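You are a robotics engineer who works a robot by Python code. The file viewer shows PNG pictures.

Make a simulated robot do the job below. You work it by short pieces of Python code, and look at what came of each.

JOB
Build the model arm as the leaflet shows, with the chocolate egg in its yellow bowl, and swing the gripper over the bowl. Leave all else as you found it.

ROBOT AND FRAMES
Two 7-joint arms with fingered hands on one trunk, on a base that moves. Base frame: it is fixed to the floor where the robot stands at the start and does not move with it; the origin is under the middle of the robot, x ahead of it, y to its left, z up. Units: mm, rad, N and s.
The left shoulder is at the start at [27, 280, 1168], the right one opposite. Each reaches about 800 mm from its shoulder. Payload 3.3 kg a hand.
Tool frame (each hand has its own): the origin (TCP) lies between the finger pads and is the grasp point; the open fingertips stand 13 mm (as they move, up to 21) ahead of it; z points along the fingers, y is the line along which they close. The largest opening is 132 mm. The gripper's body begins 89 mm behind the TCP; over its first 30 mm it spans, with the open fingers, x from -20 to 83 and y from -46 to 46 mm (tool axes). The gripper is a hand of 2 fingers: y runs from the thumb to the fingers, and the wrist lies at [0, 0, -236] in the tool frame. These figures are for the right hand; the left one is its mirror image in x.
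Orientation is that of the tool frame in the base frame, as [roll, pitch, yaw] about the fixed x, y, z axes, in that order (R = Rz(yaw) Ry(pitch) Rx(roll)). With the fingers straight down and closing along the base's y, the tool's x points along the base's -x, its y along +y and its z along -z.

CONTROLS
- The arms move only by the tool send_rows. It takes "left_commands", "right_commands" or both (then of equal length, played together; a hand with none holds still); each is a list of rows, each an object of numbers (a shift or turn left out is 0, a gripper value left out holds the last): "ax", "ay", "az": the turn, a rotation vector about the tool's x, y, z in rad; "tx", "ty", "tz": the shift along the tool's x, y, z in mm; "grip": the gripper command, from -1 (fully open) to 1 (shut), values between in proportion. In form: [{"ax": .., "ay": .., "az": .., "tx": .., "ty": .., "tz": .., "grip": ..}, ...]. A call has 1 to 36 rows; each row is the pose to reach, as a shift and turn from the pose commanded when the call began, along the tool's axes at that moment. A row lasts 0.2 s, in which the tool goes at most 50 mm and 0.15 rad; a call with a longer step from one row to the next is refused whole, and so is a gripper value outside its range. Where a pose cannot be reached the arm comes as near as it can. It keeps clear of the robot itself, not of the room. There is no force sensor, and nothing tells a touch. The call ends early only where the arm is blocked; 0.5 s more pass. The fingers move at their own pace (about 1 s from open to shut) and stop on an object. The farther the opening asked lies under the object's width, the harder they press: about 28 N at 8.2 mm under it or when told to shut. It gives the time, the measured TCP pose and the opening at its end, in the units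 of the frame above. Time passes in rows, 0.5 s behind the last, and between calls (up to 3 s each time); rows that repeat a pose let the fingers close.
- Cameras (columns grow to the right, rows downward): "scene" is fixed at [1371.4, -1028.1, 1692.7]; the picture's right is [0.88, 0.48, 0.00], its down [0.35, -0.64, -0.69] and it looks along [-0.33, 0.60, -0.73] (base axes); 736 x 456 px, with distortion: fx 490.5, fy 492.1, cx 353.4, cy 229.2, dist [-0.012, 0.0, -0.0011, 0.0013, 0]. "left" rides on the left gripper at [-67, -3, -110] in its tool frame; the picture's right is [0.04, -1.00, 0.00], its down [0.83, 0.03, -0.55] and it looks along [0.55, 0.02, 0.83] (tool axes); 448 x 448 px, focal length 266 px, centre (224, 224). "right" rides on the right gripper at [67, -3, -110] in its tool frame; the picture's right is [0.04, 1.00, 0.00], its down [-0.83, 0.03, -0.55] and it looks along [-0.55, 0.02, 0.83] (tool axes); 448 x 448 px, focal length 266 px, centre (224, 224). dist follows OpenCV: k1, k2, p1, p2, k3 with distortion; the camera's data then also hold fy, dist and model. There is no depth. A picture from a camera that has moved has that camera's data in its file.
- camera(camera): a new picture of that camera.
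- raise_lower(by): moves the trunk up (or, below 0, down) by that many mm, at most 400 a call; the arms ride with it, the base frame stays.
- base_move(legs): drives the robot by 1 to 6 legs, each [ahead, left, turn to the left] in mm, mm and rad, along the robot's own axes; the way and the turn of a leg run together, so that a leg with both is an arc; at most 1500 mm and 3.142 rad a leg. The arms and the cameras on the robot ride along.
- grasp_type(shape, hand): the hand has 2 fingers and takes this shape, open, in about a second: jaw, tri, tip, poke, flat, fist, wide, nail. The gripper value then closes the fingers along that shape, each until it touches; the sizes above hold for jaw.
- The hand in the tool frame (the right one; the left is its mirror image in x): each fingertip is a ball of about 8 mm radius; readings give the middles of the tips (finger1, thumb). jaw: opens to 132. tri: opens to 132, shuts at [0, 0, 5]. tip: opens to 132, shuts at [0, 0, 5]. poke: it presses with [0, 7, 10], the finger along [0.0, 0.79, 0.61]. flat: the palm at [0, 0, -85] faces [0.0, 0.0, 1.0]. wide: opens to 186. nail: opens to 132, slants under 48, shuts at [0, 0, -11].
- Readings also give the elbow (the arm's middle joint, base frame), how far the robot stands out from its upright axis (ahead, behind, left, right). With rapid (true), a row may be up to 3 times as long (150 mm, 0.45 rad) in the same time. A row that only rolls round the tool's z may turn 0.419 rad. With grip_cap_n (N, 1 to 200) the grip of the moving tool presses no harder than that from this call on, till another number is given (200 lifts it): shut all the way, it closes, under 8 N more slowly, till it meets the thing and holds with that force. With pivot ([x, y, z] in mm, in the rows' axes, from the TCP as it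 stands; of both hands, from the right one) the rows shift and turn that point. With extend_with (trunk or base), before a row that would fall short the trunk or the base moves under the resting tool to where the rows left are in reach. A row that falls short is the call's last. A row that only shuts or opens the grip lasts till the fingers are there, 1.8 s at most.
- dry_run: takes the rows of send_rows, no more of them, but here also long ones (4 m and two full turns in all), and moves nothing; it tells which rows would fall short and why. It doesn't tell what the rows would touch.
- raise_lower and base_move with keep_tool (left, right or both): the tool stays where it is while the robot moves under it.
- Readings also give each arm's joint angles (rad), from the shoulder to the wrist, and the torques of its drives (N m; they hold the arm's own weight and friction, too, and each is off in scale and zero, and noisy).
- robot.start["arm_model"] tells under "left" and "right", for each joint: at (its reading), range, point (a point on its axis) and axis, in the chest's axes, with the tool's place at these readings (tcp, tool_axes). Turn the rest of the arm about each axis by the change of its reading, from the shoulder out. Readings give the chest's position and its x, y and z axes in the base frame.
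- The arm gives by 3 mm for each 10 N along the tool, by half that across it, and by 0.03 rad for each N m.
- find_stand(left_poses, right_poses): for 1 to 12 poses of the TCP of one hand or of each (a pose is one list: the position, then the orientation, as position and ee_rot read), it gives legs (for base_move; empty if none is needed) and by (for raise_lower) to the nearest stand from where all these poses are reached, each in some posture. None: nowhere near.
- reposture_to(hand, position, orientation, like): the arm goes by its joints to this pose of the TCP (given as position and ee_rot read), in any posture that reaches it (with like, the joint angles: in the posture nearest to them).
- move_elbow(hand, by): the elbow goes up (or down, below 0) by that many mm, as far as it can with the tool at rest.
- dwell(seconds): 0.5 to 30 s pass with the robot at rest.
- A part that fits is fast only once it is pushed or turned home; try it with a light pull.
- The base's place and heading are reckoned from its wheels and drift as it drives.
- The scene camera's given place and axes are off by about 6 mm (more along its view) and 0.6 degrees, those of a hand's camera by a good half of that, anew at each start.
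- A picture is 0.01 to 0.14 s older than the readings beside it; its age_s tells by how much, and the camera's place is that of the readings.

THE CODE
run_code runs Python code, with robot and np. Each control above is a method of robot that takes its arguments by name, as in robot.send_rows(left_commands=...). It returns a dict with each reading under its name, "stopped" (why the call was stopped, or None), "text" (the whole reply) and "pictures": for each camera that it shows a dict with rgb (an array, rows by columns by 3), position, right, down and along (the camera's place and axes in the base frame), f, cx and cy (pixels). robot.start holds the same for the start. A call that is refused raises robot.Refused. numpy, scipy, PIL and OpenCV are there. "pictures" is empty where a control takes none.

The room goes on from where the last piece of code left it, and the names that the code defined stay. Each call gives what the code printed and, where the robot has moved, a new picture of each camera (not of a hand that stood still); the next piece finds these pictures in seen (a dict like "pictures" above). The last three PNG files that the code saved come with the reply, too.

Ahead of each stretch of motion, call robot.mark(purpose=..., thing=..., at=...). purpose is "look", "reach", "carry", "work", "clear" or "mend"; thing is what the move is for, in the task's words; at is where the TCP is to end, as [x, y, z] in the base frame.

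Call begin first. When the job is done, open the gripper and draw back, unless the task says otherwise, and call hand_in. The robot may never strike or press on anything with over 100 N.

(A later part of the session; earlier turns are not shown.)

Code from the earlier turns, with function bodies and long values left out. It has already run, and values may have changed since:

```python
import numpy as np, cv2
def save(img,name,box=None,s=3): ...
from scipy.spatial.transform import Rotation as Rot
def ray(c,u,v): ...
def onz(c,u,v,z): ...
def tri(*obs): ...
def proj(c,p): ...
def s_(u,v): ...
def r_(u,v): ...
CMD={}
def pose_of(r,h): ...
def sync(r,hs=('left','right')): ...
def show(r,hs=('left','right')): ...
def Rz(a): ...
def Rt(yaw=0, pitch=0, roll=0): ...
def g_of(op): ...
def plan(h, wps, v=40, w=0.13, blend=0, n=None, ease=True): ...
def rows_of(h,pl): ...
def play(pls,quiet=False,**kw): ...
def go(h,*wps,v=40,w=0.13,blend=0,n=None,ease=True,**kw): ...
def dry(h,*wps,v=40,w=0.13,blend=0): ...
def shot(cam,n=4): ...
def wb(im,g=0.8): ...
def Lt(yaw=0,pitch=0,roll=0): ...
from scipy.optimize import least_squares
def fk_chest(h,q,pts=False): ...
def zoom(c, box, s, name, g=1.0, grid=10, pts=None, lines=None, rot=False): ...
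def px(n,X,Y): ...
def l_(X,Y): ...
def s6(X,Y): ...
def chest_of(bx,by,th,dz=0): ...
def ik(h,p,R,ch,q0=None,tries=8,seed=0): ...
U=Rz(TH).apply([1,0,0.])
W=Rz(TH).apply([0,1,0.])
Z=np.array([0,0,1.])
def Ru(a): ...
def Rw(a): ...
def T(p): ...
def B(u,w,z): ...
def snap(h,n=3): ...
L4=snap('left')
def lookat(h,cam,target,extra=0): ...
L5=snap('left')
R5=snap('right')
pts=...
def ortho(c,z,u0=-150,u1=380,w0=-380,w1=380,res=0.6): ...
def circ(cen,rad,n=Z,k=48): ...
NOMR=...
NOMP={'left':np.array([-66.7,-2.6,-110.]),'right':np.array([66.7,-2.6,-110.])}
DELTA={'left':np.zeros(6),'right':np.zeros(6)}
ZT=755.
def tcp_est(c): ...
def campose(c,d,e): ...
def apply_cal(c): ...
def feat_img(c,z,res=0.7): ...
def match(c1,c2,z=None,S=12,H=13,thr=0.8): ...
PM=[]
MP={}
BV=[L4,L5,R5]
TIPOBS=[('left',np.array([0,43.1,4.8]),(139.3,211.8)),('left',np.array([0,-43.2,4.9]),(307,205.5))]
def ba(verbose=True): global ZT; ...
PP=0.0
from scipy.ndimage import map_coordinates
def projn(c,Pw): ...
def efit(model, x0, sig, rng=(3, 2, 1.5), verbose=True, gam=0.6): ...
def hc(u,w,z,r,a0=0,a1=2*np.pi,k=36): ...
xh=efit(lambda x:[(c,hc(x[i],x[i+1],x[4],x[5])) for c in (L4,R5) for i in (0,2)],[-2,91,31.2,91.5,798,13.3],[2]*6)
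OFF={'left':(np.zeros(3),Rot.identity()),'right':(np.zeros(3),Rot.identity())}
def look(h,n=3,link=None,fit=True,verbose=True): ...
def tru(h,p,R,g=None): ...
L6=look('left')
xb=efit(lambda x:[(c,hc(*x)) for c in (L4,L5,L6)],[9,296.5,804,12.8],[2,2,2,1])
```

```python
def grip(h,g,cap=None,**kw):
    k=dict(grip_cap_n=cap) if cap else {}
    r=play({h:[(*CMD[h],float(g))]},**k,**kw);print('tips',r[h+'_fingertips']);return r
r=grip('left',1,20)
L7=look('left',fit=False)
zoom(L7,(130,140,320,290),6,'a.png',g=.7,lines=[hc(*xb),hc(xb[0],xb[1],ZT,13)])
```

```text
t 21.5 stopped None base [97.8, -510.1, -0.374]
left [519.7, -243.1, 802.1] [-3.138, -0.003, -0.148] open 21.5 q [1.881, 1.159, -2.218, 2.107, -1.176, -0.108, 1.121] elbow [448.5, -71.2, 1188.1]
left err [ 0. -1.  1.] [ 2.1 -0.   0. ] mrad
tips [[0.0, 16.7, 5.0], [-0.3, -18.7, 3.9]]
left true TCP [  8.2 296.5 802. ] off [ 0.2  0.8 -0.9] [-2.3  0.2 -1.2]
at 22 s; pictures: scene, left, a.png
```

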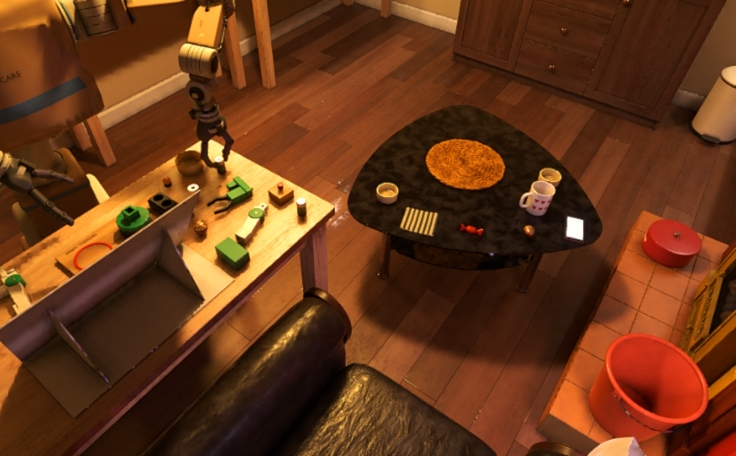

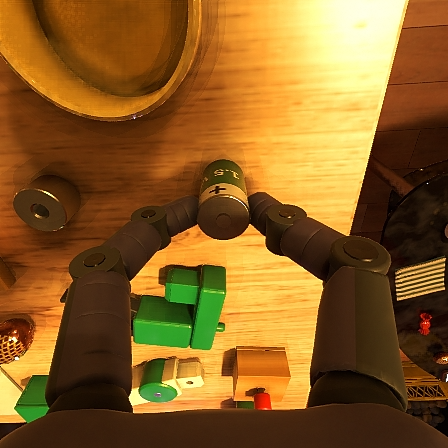

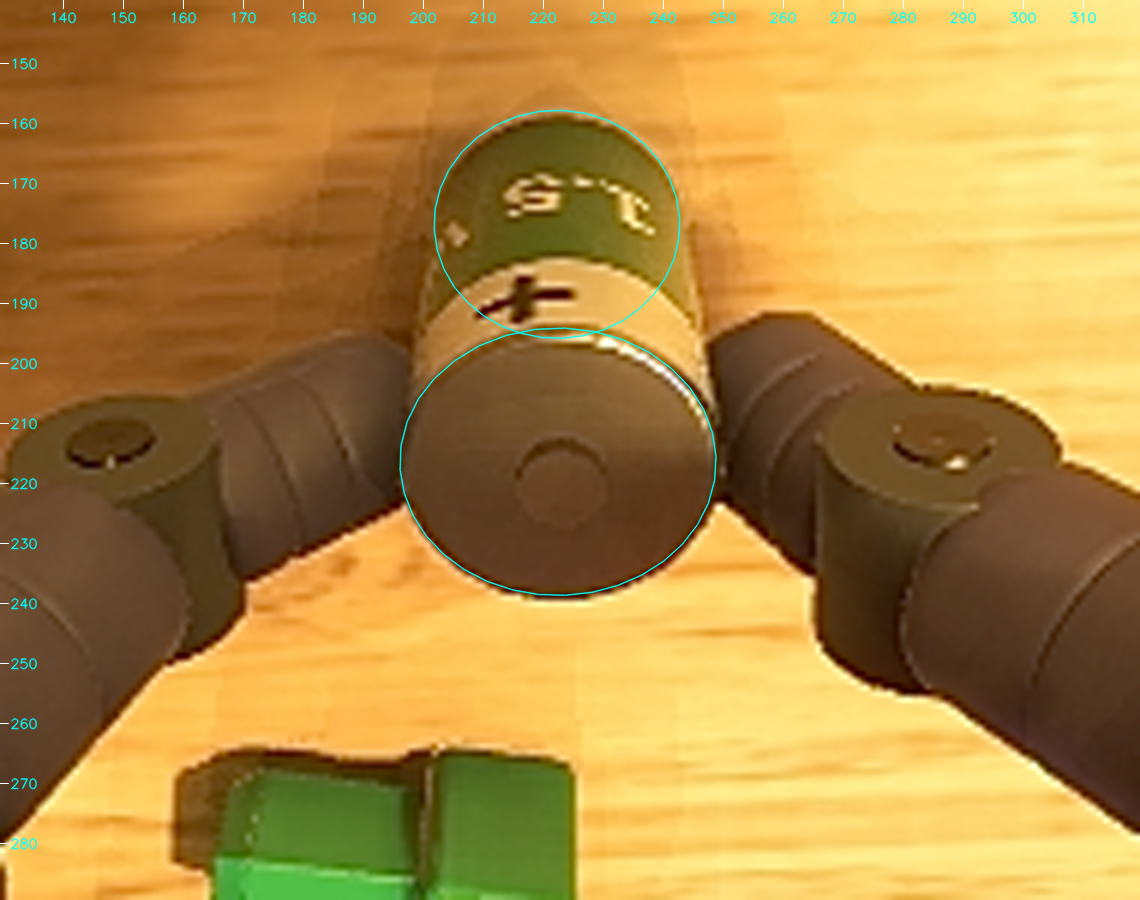

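```python
L7['e']=L6['e'];OFF['left']=(CMD['left'][0]-L6['P'],CMD['left'][1]*L6['R'].inv())
bat_off=T(L6['P'])-np.array([xb[0],xb[1],ZT]);print(bat_off)
xh=efit(lambda x:[(c,hc(x[i],x[i+1],x[4],x[5])) for c in (L4,R5) for i in (0,2)],xh,[2]*6)
tg=B(*(np.array([xh[2],xh[3],xh[4]+5])+bat_off))
robot.mark(purpose='carry',thing='battery',at=(tg-[0,0,33]).tolist())
r=go('left',tru('left',B(9,290,850),L6['R']),tru('left',tg+[0,0,14]+W*35,L6['R']),tru('left',tg,L6['R']),v=32,blend=.7)
L8=look('left');R8=shot('right');R8.update({k:R5[k] for k in ('position','right','down','along')})
xh=efit(lambda x:[(c,hc(x[i],x[i+1],x[4],x[5])) for c in (L4,R5) for i in (0,2)]+[(L8,hc(x[0],x[1],x[4],x[5]))],xh,[2]*6)
bb=T(L8['P'])-bat_off;print('battery bottom',bb)
ln_=[hc(xh[0],xh[1],xh[4],xh[5]),hc(xh[2],xh[3],xh[4],xh[5]),(hc(*bb,13),(255,255,0)),(hc(bb[0],bb[1],bb[2]+47.5,12.8),(255,255,0))]
zoom(L8,(150,90,300,250),7,'a.png',g=.6,lines=ln_);zoom(R8,(190,185,280,275),11,'b.png',g=.6,lines=ln_)
```

```text
[-0.5  0.1 44.2]
fit [-2.32, 91.0, 30.73, 91.41, 799.4, 13.45] med res 0.06
t 24.3 stopped None base [97.8, -510.1, -0.374]
left [513.2, -448.3, 850.2] [-3.138, -0.003, -0.148] open 21.5 q [1.857, 0.478, -1.974, 1.957, -1.229, 0.094, 1.679] elbow [512.5, -256.3, 1221.7]
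left err [ 1.6 -0.5  1.9] [ 2.1 -0.   0. ] mrad
matches 43; matches 4; matches 91; ZT 757.6+-1.3 L [-2.4 -0.3 -2.3  4.4  3.2  1.9] [0.9 0.7 1.1 1.3 1.2 2. ] R [-3.2 -1.9  2.9 -6.7 -6.5  2.7] [1.2 1.2 1.3 2.2 1.7 2.1]
med px 0.09 manual rms 0.24 e [[0.4, 0.2, -0.0, 1.1, 0.2, 0.3], [0.4, -0.2, -0.4, 0.5, -0.2, -0.1], [-0.5, -0.4, -0.3, -0.3, -0.0, 1.4]]
left true TCP [ 31.4  92.  849.4] off [-1.   0.8 -1. ] [-3.1 -0.  -1.3]
fit [-2.02, 91.28, 30.82, 91.78, 799.95, 13.51] med res 0.21
battery bottom [ 31.9  91.9 805.2]
at 24 s; pictures: scene, left, a.png, b.png
```

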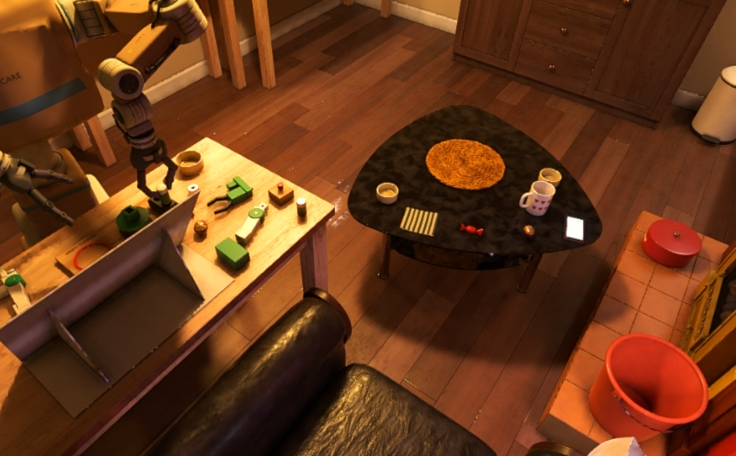

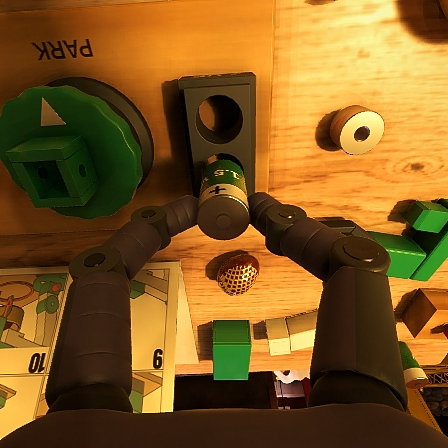

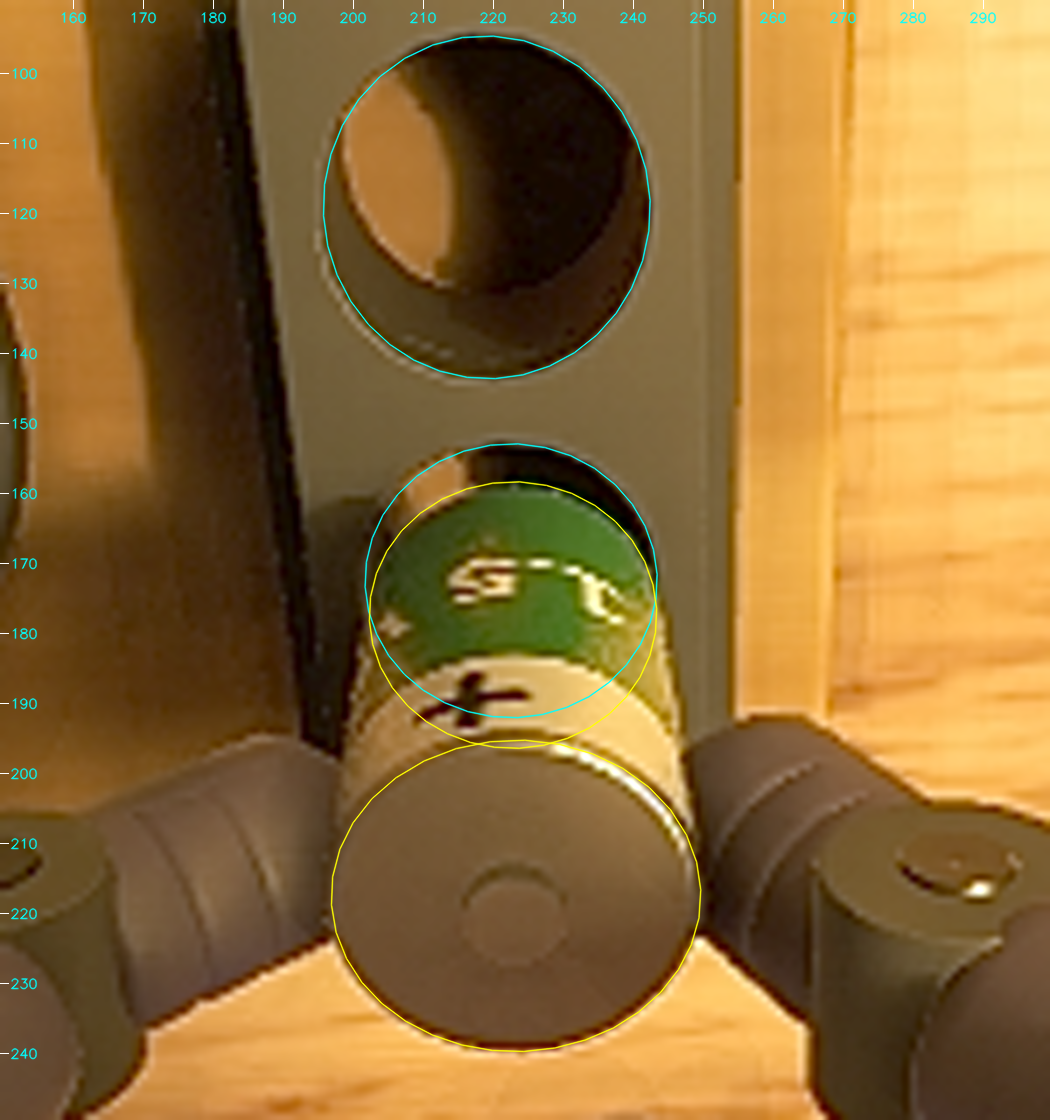

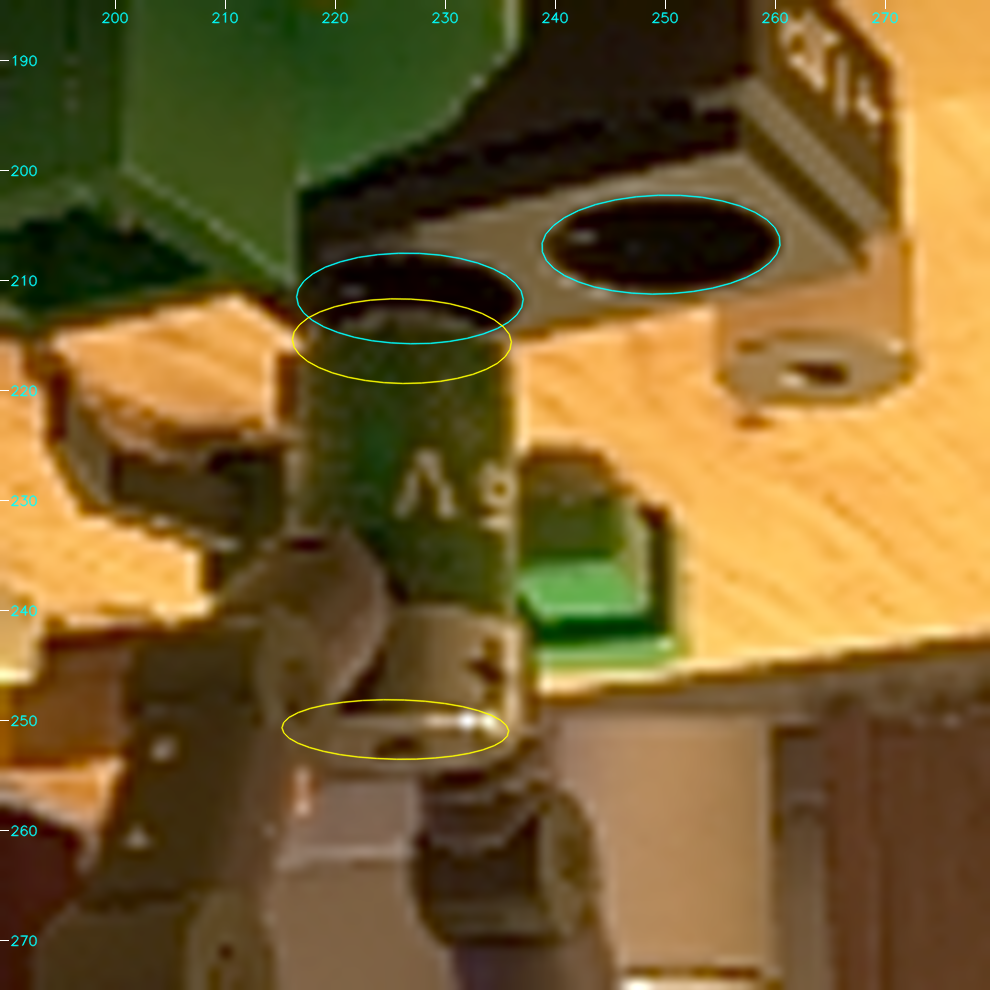

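```python
def rel(h,*ds,**kw):
    p,R=CMD[h];return go(h,*[(p+d[0]*U+d[1]*W+d[2]*Z,R) for d in ds],**kw)
def again(c):
    n=shot(c['hand']);n.update({k:c[k] for k in ('position','right','down','along','hand')});return n
r=rel('left',(-.8,-.1,-3),(-.8,-.1,-13),v=4,ease=False)
L9=look('left',fit=False);R9=again(R5)
bb=T(L9['P'])-bat_off;print(bb,r['left_joint torques'])
ln_=[hc(xh[2],xh[3],xh[4],xh[5]),(hc(bb[0],bb[1],bb[2]+47.5,12.8),(255,255,0))]
zoom(L9,(150,90,300,250),5,'a.png',g=.6,lines=ln_);zoom(R9,(190,185,280,275),8,'b.png',g=.6,lines=ln_)
```

```text
t 25.4 stopped None base [97.8, -510.1, -0.374]
left [510.7, -449.4, 835.4] [-3.138, -0.003, -0.148] open 21.5 q [1.822, 0.473, -1.986, 1.943, -1.213, 0.061, 1.67] elbow [515.3, -261.5, 1211.6]
left err [-0.1 -1.6  0.1] [ 2.1 -0.   0. ] mrad
left true TCP [ 30.   91.8 836.2] off [-0.4  0.7 -0.8] [-2.8 -0.4 -1.6]
[ 30.5  91.7 792. ] [12.29, 0.28, 5.54, -1.05, 0.01, 0.03, -0.06]
at 25 s; pictures: scene, left, a.png, b.png
```

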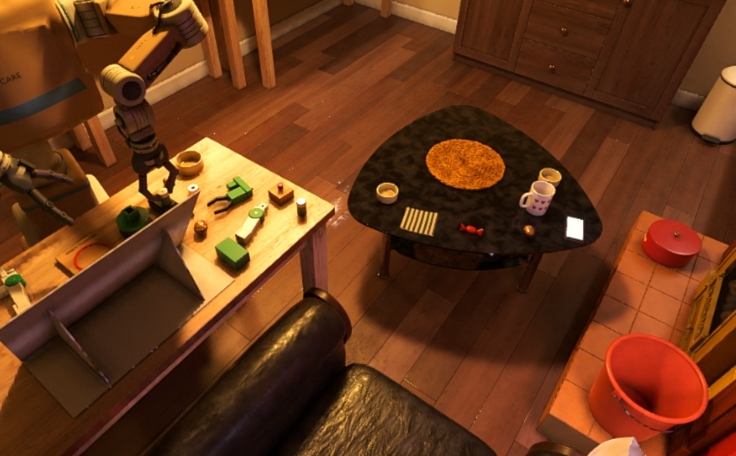

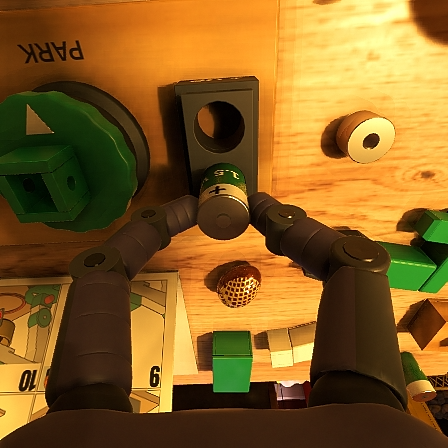

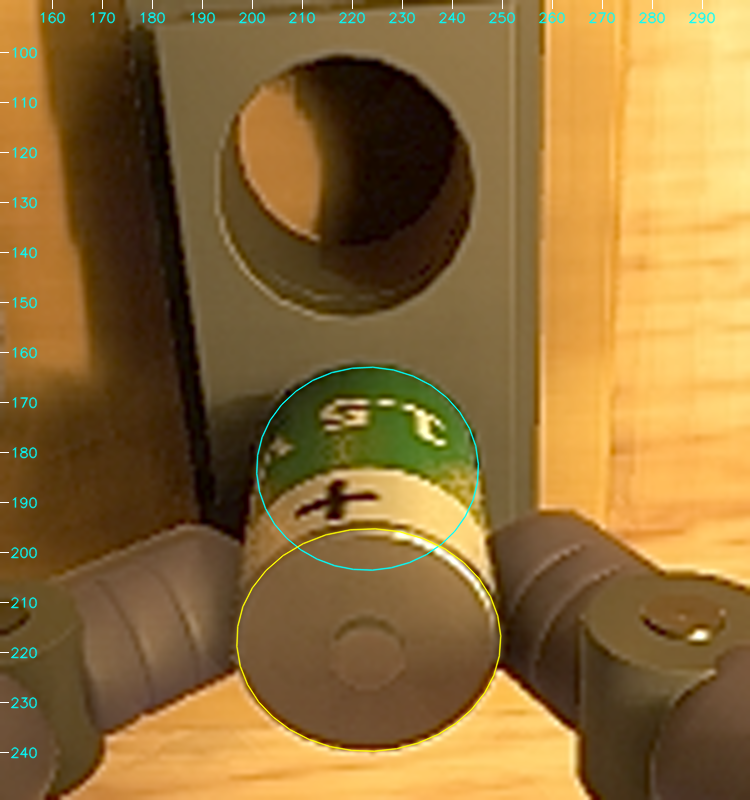

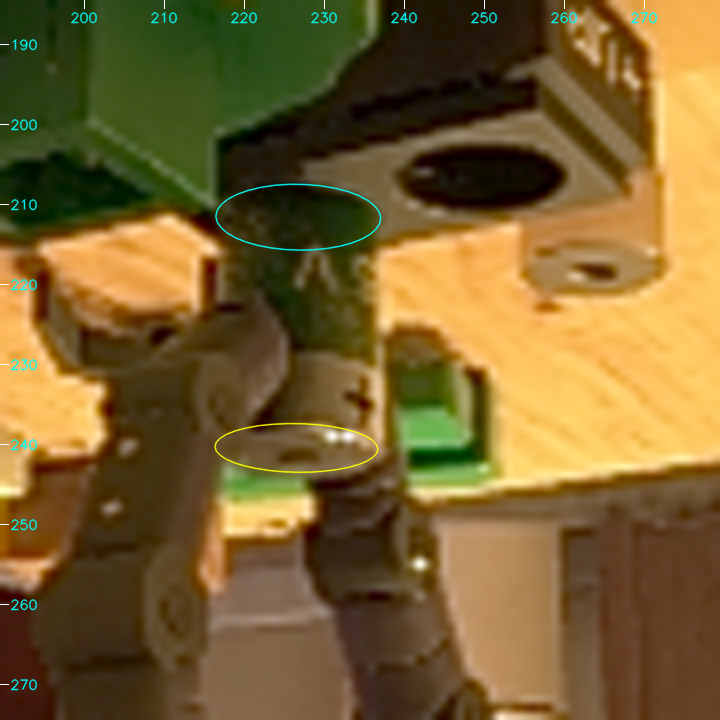

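```python
def jac(h,r):
    q=np.array(r[h+'_joint angles']);C=np.array(r['chest axes']).T;p0,R0_=fk_chest(h,q);J=np.zeros((6,7))
    for i in range(7):
        d=q.copy();d[i]+=1e-4;p,R=fk_chest(h,d);J[:3,i]=C@(p-p0)/1e-4/1000;J[3:,i]=C@cv2.Rodrigues(R@R0_.T)[0].ravel()/1e-4
    return J
def force(h,r,r0):
    dt=np.array(r[h+'_joint torques'])-r0[h+'_joint torques'];w=1/np.array([.4,.4,.2,.2,.06,.06,.06])
    F=np.linalg.lstsq(jac(h,r)[:3].T*w[:,None],dt*w,rcond=None)[0];print('push force (u,w,z)',np.array([F@U,F@W,F[2]]));return F
r0=r
r=rel('left',(0,0,-16),(0,0,-24),v=6,ease=False);force('left',r,r0)
L10=look('left',fit=False);R10=again(R5)
bb=T(L10['P'])-bat_off;print(bb)
ln_=[hc(xh[2],xh[3],xh[4],xh[5]),(hc(bb[0],bb[1],bb[2]+47.5,12.8),(255,255,0))]
zoom(L10,(150,90,300,250),5,'a.png',g=.6,lines=ln_);zoom(R10,(190,185,280,275),8,'b.png',g=.6,lines=ln_)
```

```text
t 26.7 stopped None base [97.8, -510.1, -0.374]
left [510.5, -449.5, 814.7] [-3.14, -0.005, -0.146] open 22.5 q [1.773, 0.457, -2.025, 1.909, -1.166, 0.012, 1.649] elbow [517.3, -264.4, 1200.9]
left err [-0.3 -1.7  3.4] [-0.2 -1.7  2. ] mrad
push force (u,w,z) [-0.3 -0.4 -9.4]
left true TCP [ 30.2  90.4 814.5] off [-0.3  2.2 -3.2] [-0.2  1.7 -1.9]
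[ 30.6  90.3 770.3]
at 27 s; pictures: scene, left, a.png, b.png
```

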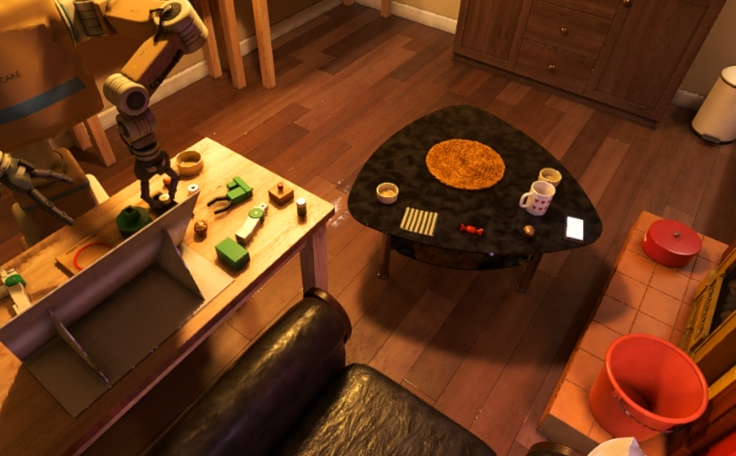

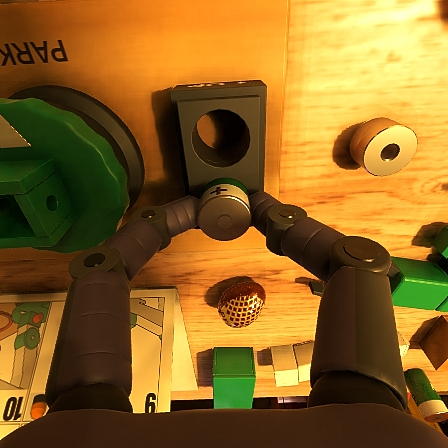

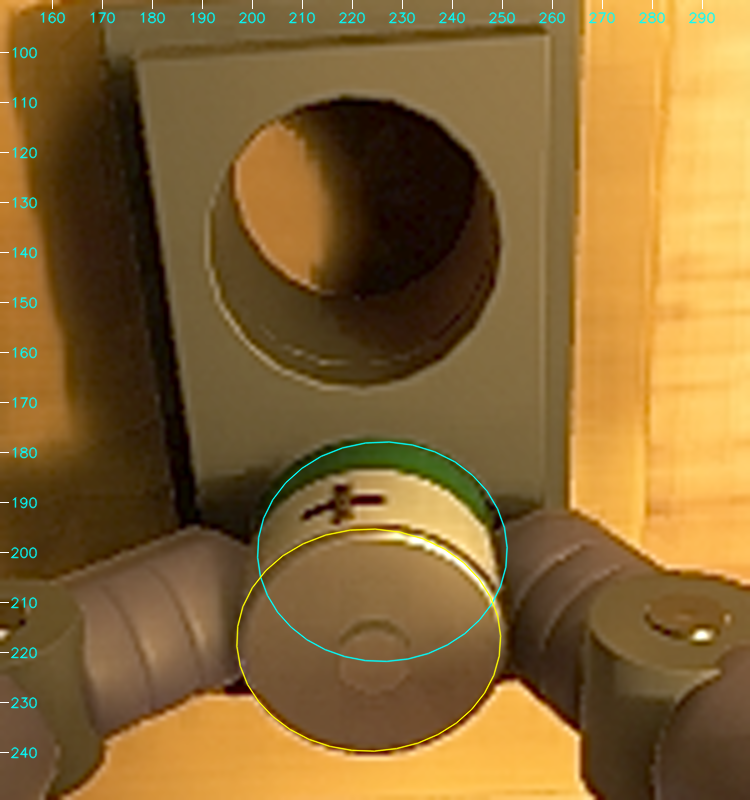

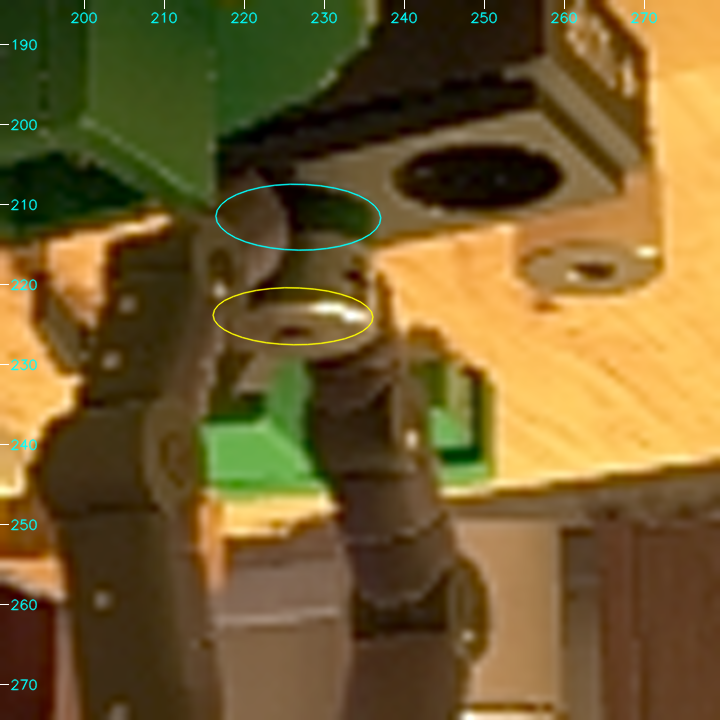

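```python
robot.mark(purpose='work',thing='battery',at=CMD['left'][0].tolist())
r=rel('left',(0,0,-2));force('left',r,r0)
r=rel('left',(0,0,6.5),v=4,ease=False);force('left',r,r0)
R11=again(R5);zoom(R11,(190,185,280,275),8,'b.png',g=.6,lines=ln_)
```

```text
t 27.4 stopped None base [97.8, -510.1, -0.374]
left [510.6, -449.6, 814.5] [3.14, -0.006, -0.147] open 22.8 q [1.77, 0.463, -2.025, 1.906, -1.162, 0.012, 1.642] elbow [518.2, -264.7, 1199.1]
left err [-0.2 -1.8  5.2] [-3.5 -2.2  1. ] mrad
push force (u,w,z) [  2.6  -0.7 -16.9]
t 28.1 stopped None base [97.8, -510.1, -0.374]
left [510.5, -449.8, 816.4] [3.141, -0.003, -0.147] open 22.1 q [1.775, 0.463, -2.019, 1.916, -1.169, 0.014, 1.651] elbow [517.0, -263.3, 1202.0]
left err [-0.3 -2.   0.6] [-2.1  0.6  1. ] mrad
push force (u,w,z) [-0.4  0.4  0.5]
at 28 s; pictures: scene, b.png
```

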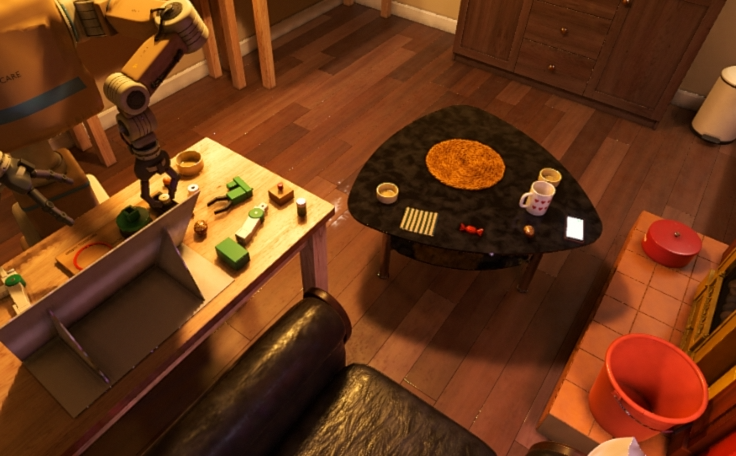

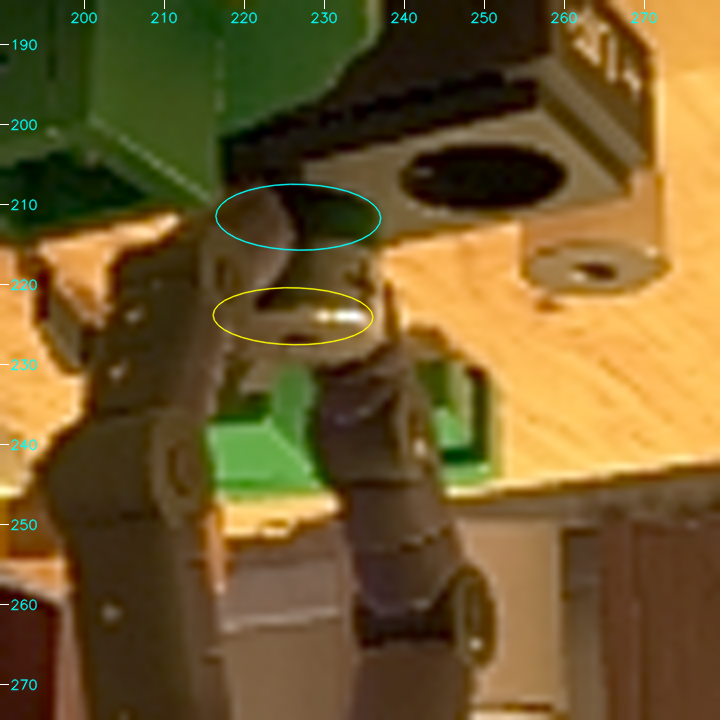

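```python
a=tri((L5,253.8,369.3),(R5,171.6,265.6),(L8,416.5,378));print(T(a[0]),a[1])
b2=T(onz(L5,253.8,369.3,805.5));print(b2)
Rb=Lt(0,0.5)
pre=B(b2[0],b2[1],801)-Rb.apply([0,0,50])
OFF['left']=(CMD['left'][0]-L9['P']+Z*19.5,OFF['left'][1]) if 0 else (np.array([-.4,.9,-.7]),Rot.from_rotvec([-.0025,0,-.0013]))
p,R=CMD['left']
dry('left',(p+Z*35,R),tru('left',pre,Rb),tru('left',B(b2[0],b2[1],801),Rb))
robot.mark(purpose='clear',thing='battery',at=(p+Z*35).tolist())
r=grip('left',g_of(44),quiet=True)
robot.mark(purpose='reach',thing='second battery',at=B(b2[0],b2[1],801).tolist())
r=go('left',(p+Z*40,R),tru('left',pre+Z*20-U*25,Rb,g_of(50)),tru('left',pre,Rb),v=42,blend=.8)
L11=look('left')
xb2=efit(lambda x:[(c,hc(x[0],x[1],ZT+47.5,12.8)) for c in (L11,)]+[(c,hc(x[0],x[1],ZT,13,2.0,4.3)) for c in (L5,L11)],b2[:2],[3,3],rng=(5,3,1.5))
zoom(L11,(130,120,320,290),6,'a.png',g=.7,lines=[hc(*xb2,ZT+47.5,12.8),hc(*xb2,ZT,13)])
```

```text
[304.3 312.  802.9] [0.4, 1.8, 2.2]
[300.3 311.7 805.5]
every row is in reach
left fingertips at the last pose, as now bent (base frame): [[810.0, -288.0, 797.0], [815.0, -252.0, 798.0]]
left err [-0.3 -1.9  1. ] [-2.1  0.6  1. ] mrad
tips [[0.1, 30.0, 4.6], [-0.2, -31.0, 3.9]]
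t 32.4 stopped None base [97.8, -510.1, -0.374]
left [787.2, -268.1, 843.7] [-3.14, -0.501, -0.153] open 49.8 q [1.798, 0.911, -2.161, 1.365, -0.778, -0.126, 0.698] elbow [488.0, -132.5, 1189.6]
left err [ 0.6 -1.8 -0.5] [ 3.7 -1.2 -3.9] mrad
matches 0; matches 4; matches 6; ZT 758.5+-1.1 L [-3.  -0.4 -3.4  4.3  3.9  3.1] [0.7 0.7 1.  1.2 1.2 1.6] R [-3.3 -1.4  1.6 -6.1 -6.4  3.6] [1.2 1.1 1.1 2.1 1.7 2. ]
med px 0.09 manual rms 0.24 e [[0.7, -0.2, -0.4, 0.6, -0.1, 0.1], [-0.5, -0.6, -0.2, -0.5, -0.1, 1.2], [-0.4, 0.3, -0.4, 0.4, 0.2, -0.3]]
left true TCP [276.5 310.9 843.5] off [-0.4  1.7  0.7] [-3.9  1.1  3.7]
fit [308.27, 311.45] med res 0.21
at 32 s; pictures: scene, left, a.png
```

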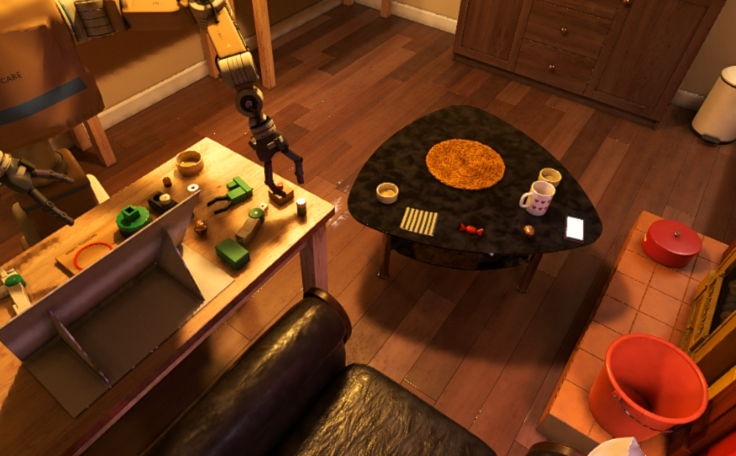

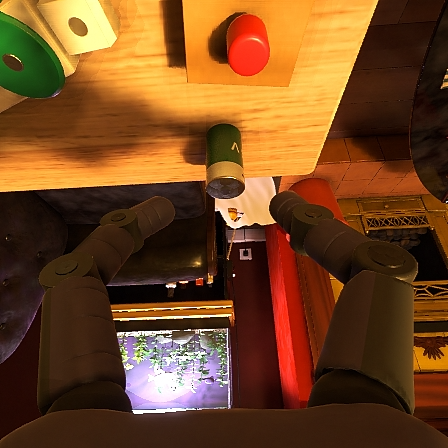

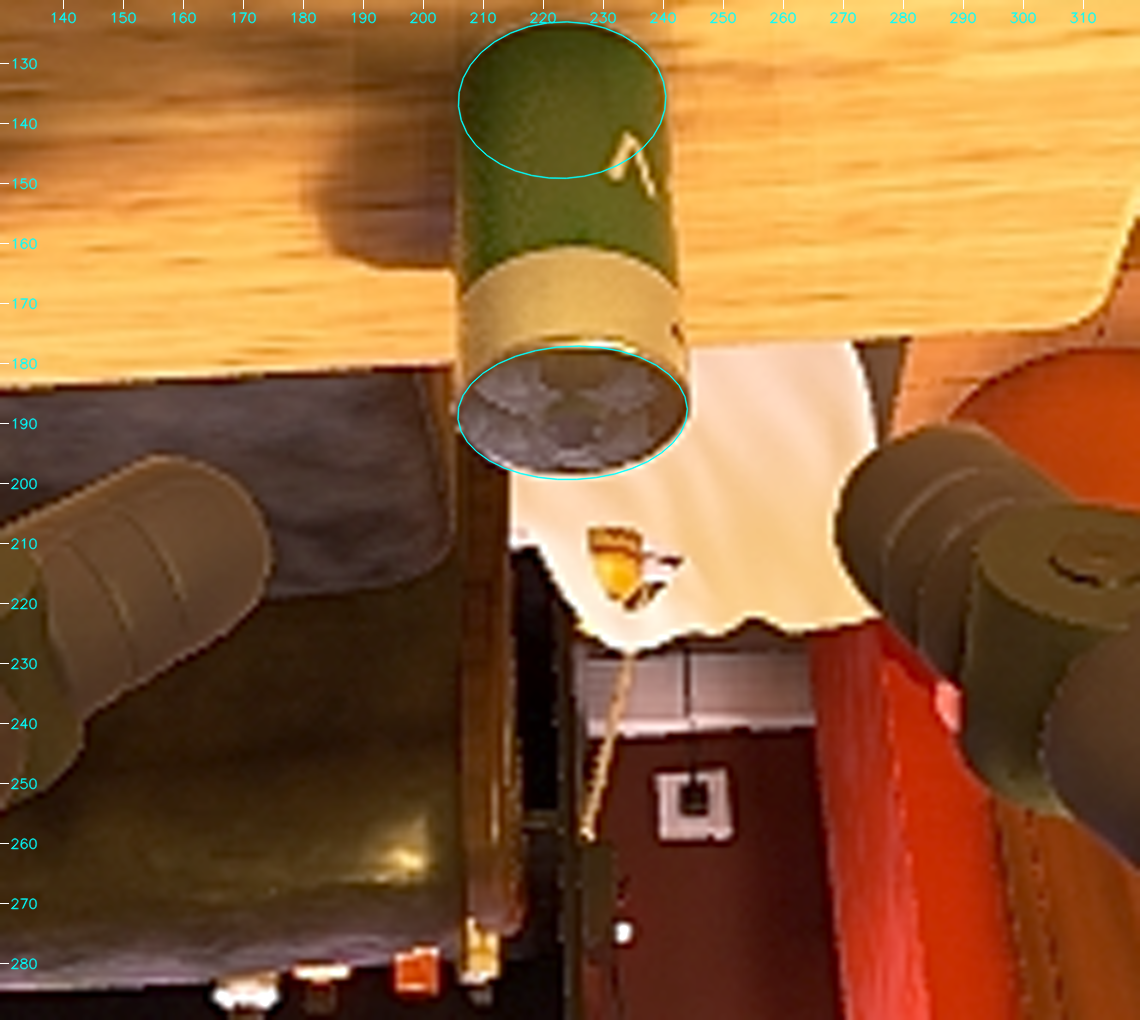

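```python
tg=B(xb2[0],xb2[1],ZT+47.5-8)-Rb.apply([0,0,4.6])
dry('left',tru('left',tg,Rb))
r=go('left',tru('left',tg,Rb,g_of(44)),v=20)
L12=look('left',link=[L11,L5])
xb2=efit(lambda x:[(c,hc(x[0],x[1],ZT+47.5,12.8)) for c in (L11,L12)]+[(c,hc(x[0],x[1],ZT,13,2.0,4.3)) for c in (L12,L11)],xb2,[3,3])
print('ball mid',T(L12['P']+L12['R'].apply([0,0,4.6])))
zoom(L12,(130,120,320,290),6,'a.png',g=.7,lines=[hc(*xb2,ZT+47.5,12.8),hc(*xb2,ZT,13)])
```

```text
every row is in reach
left fingertips at the last pose, as now bent (base frame): [[814.0, -303.0, 800.0], [823.0, -239.0, 800.0]]
t 33.8 stopped None base [97.8, -510.1, -0.374]
left [815.2, -271.7, 804.1] [3.134, -0.502, -0.141] open 43.8 q [1.641, 0.791, -2.152, 1.096, -0.66, -0.028, 0.648] elbow [500.7, -167.9, 1160.9]
left err [-0.8 -1.7  1.3] [-3.  -2.1 -1.3] mrad
matches 37; matches 6; ZT 759.1+-1.1 L [-3.3 -0.4 -3.7  4.2  3.9  3.3] [0.7 0.7 0.9 1.2 1.1 1.5] R [-3.6 -1.1  1.4 -6.2 -6.5  3.8] [1.1 1.1 1.1 2.1 1.7 1.9]
med px 0.1 manual rms 0.24 e [[-0.5, -0.5, -0.1, -0.4, -0.1, 1.2], [-0.7, 0.1, -0.0, 0.4, 0.1, -0.5], [0.3, 0.2, -0.6, -0.1, 0.1, 0.1]]
left true TCP [305.7 311.3 803.3] off [ 0.1  1.8 -0.5] [2.3 3.8 1.2]
fit [307.52, 311.16] med res 0.24
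ball mid [307.9 311.3 799.2]
at 34 s; pictures: scene, left, a.png
```

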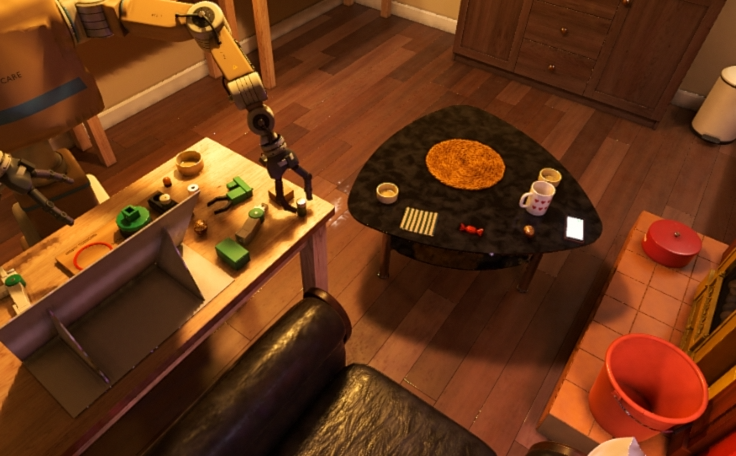

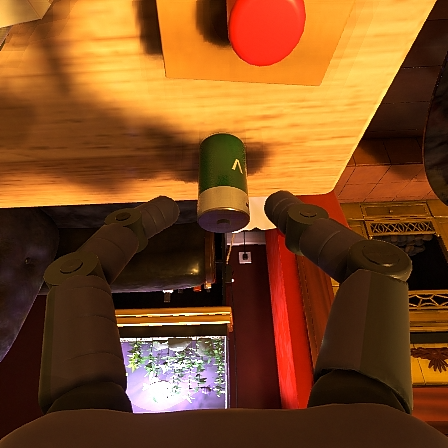

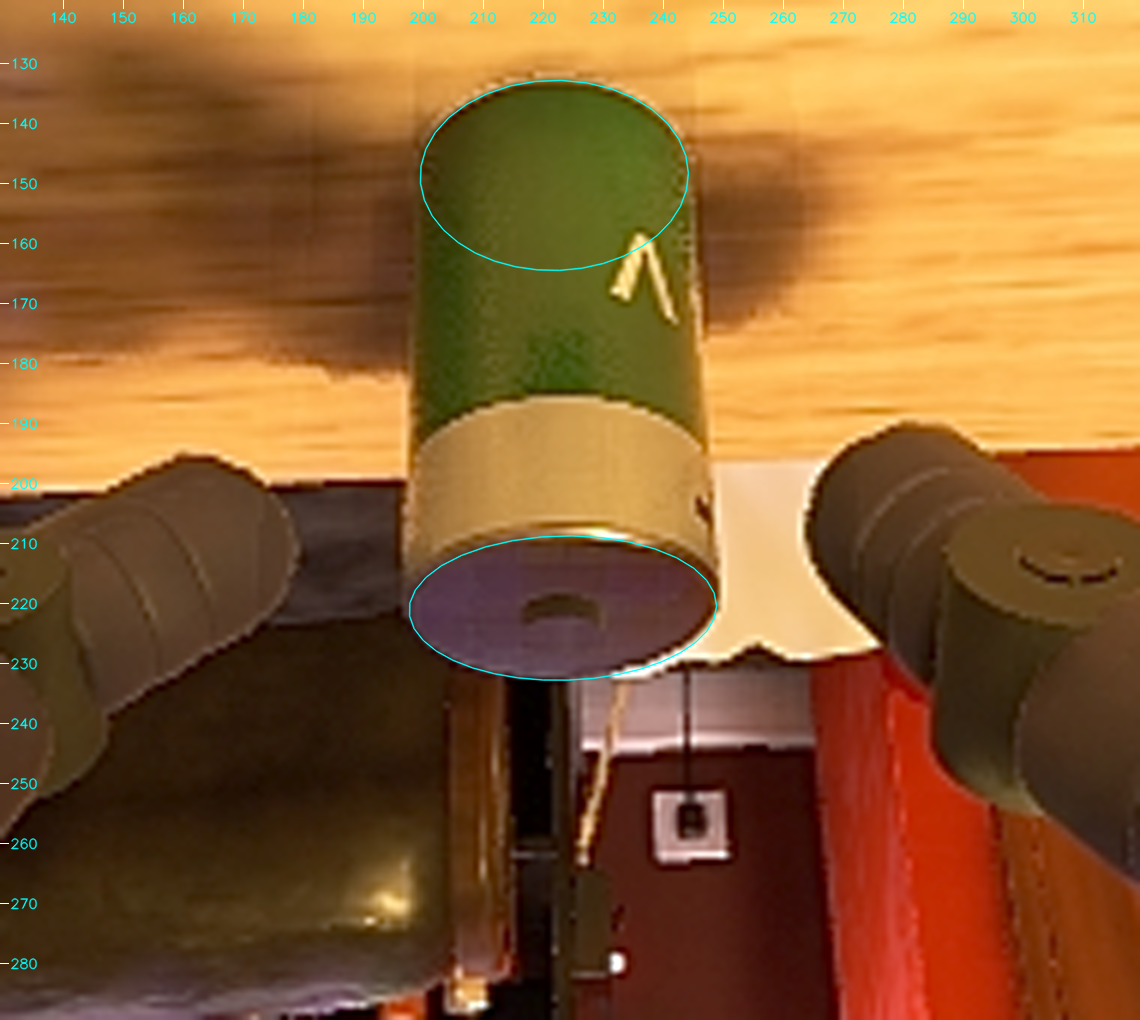

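```python
r=grip('left',1,20,quiet=True)
L13=shot('left');print('shift check',np.abs(L13['rgb'][135:190,203:243].astype(float)-L12['rgb'][135:190,203:243]).mean())
bat_off=T(L12['P'])-np.array([xb2[0],xb2[1],ZT]);print(bat_off)
xh=efit(lambda x:[(c,hc(x[i],x[i+1],x[4],x[5])) for c in (L4,R5) for i in (0,2)]+[(L8,hc(x[0],x[1],x[4],x[5]))],xh,[2]*6)
tg=B(*(np.array([xh[0],xh[1],xh[4]+5])+bat_off));Rb=L12['R']
wps=[tru('left',L12['P']+Z*78-U*12,Rb),tru('left',tg+Z*28+W*45,Rb),tru('left',tg,Rb)]
dry('left',*wps,tru('left',tg-Z*36,Rb))
robot.mark(purpose='carry',thing='second battery',at=(tg-[0,0,33]).tolist())
r=go('left',*wps,v=38,blend=.7)
L14=look('left',link=[L4,L8]);R14=again(R5)
xh=efit(lambda x:[(c,hc(x[i],x[i+1],x[4],x[5])) for c in (L4,R5) for i in (0,2)]+[(L8,hc(x[0],x[1],x[4],x[5]))],xh,[2]*6)
bb=T(L14['P'])-bat_off;print('battery bottom',bb)
ln_=[hc(xh[0],xh[1],xh[4],xh[5]),(hc(*bb,13),(255,255,0)),(hc(bb[0],bb[1],bb[2]+47.5,12.8),(255,255,0))]
zoom(L14,(150,90,300,250),7,'a.png',g=.6,lines=ln_);zoom(R14,(210,185,300,275),11,'b.png',g=.6,lines=ln_)
```

```text
left err [-0.7 -1.7  1.2] [-3.2 -4.1 -1.3] mrad
tips [[0.0, 18.0, 5.2], [-0.1, -17.5, 3.9]]
shift check 13.911818181818182
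[-1.9  0.2 44.2]
fit [-2.77, 91.2, 30.13, 91.68, 801.36, 13.51] med res 0.21
left hand would fall short: row 10, 11, 12 (row 10: joint 4 at its end (1 is at the shoulder); short by 7.0 mm and 0.0 rad; another posture of the arm reaches the last pose; with extend_with the robot looks for a place from which the rows are in reach)
left fingertips at the last pose, as now bent (base frame): [[477.0, -462.0, 810.0], [481.0, -426.0, 811.0]]
t 39.5 stopped None base [97.8, -510.1, -0.374]
left [531.8, -380.2, 877.5] [3.137, -0.493, -0.14] open 22.2 q [2.241, 0.321, -2.552, 2.519, -0.916, -0.564, 2.147] elbow [476.3, -279.6, 1314.5]
left err [54.9 62.  27.5] [0.9 6.4 1.1] mrad
matches 72; matches 30; ZT 758.9+-0.9 L [-3.3 -0.4 -3.6  4.4  3.9  3.7] [0.6 0.7 0.8 1.1 1.1 1.3] R [-3.2 -1.1  1.2 -6.  -6.4  4. ] [1.1 1.1 1.1 2.1 1.7 1.9]
med px 0.09 manual rms 0.24 e [[-0.7, -0.0, 0.1, 0.3, 0.1, -0.5], [0.3, 0.1, -0.6, -0.1, 0.1, 0.1], [0.1, 1.0, -0.2, 0.9, -0.3, -0.0]]
left true TCP [ 40.4 163.  877.6] off [-55.  -62.4 -27.5] [-2.5 -5.3 -1.9]
fit [-2.81, 90.96, 30.12, 91.43, 801.16, 13.52] med res 0.21
battery bottom [ 42.3 162.8 833.4]
at 39 s; pictures: scene, left, a.png, b.png
```

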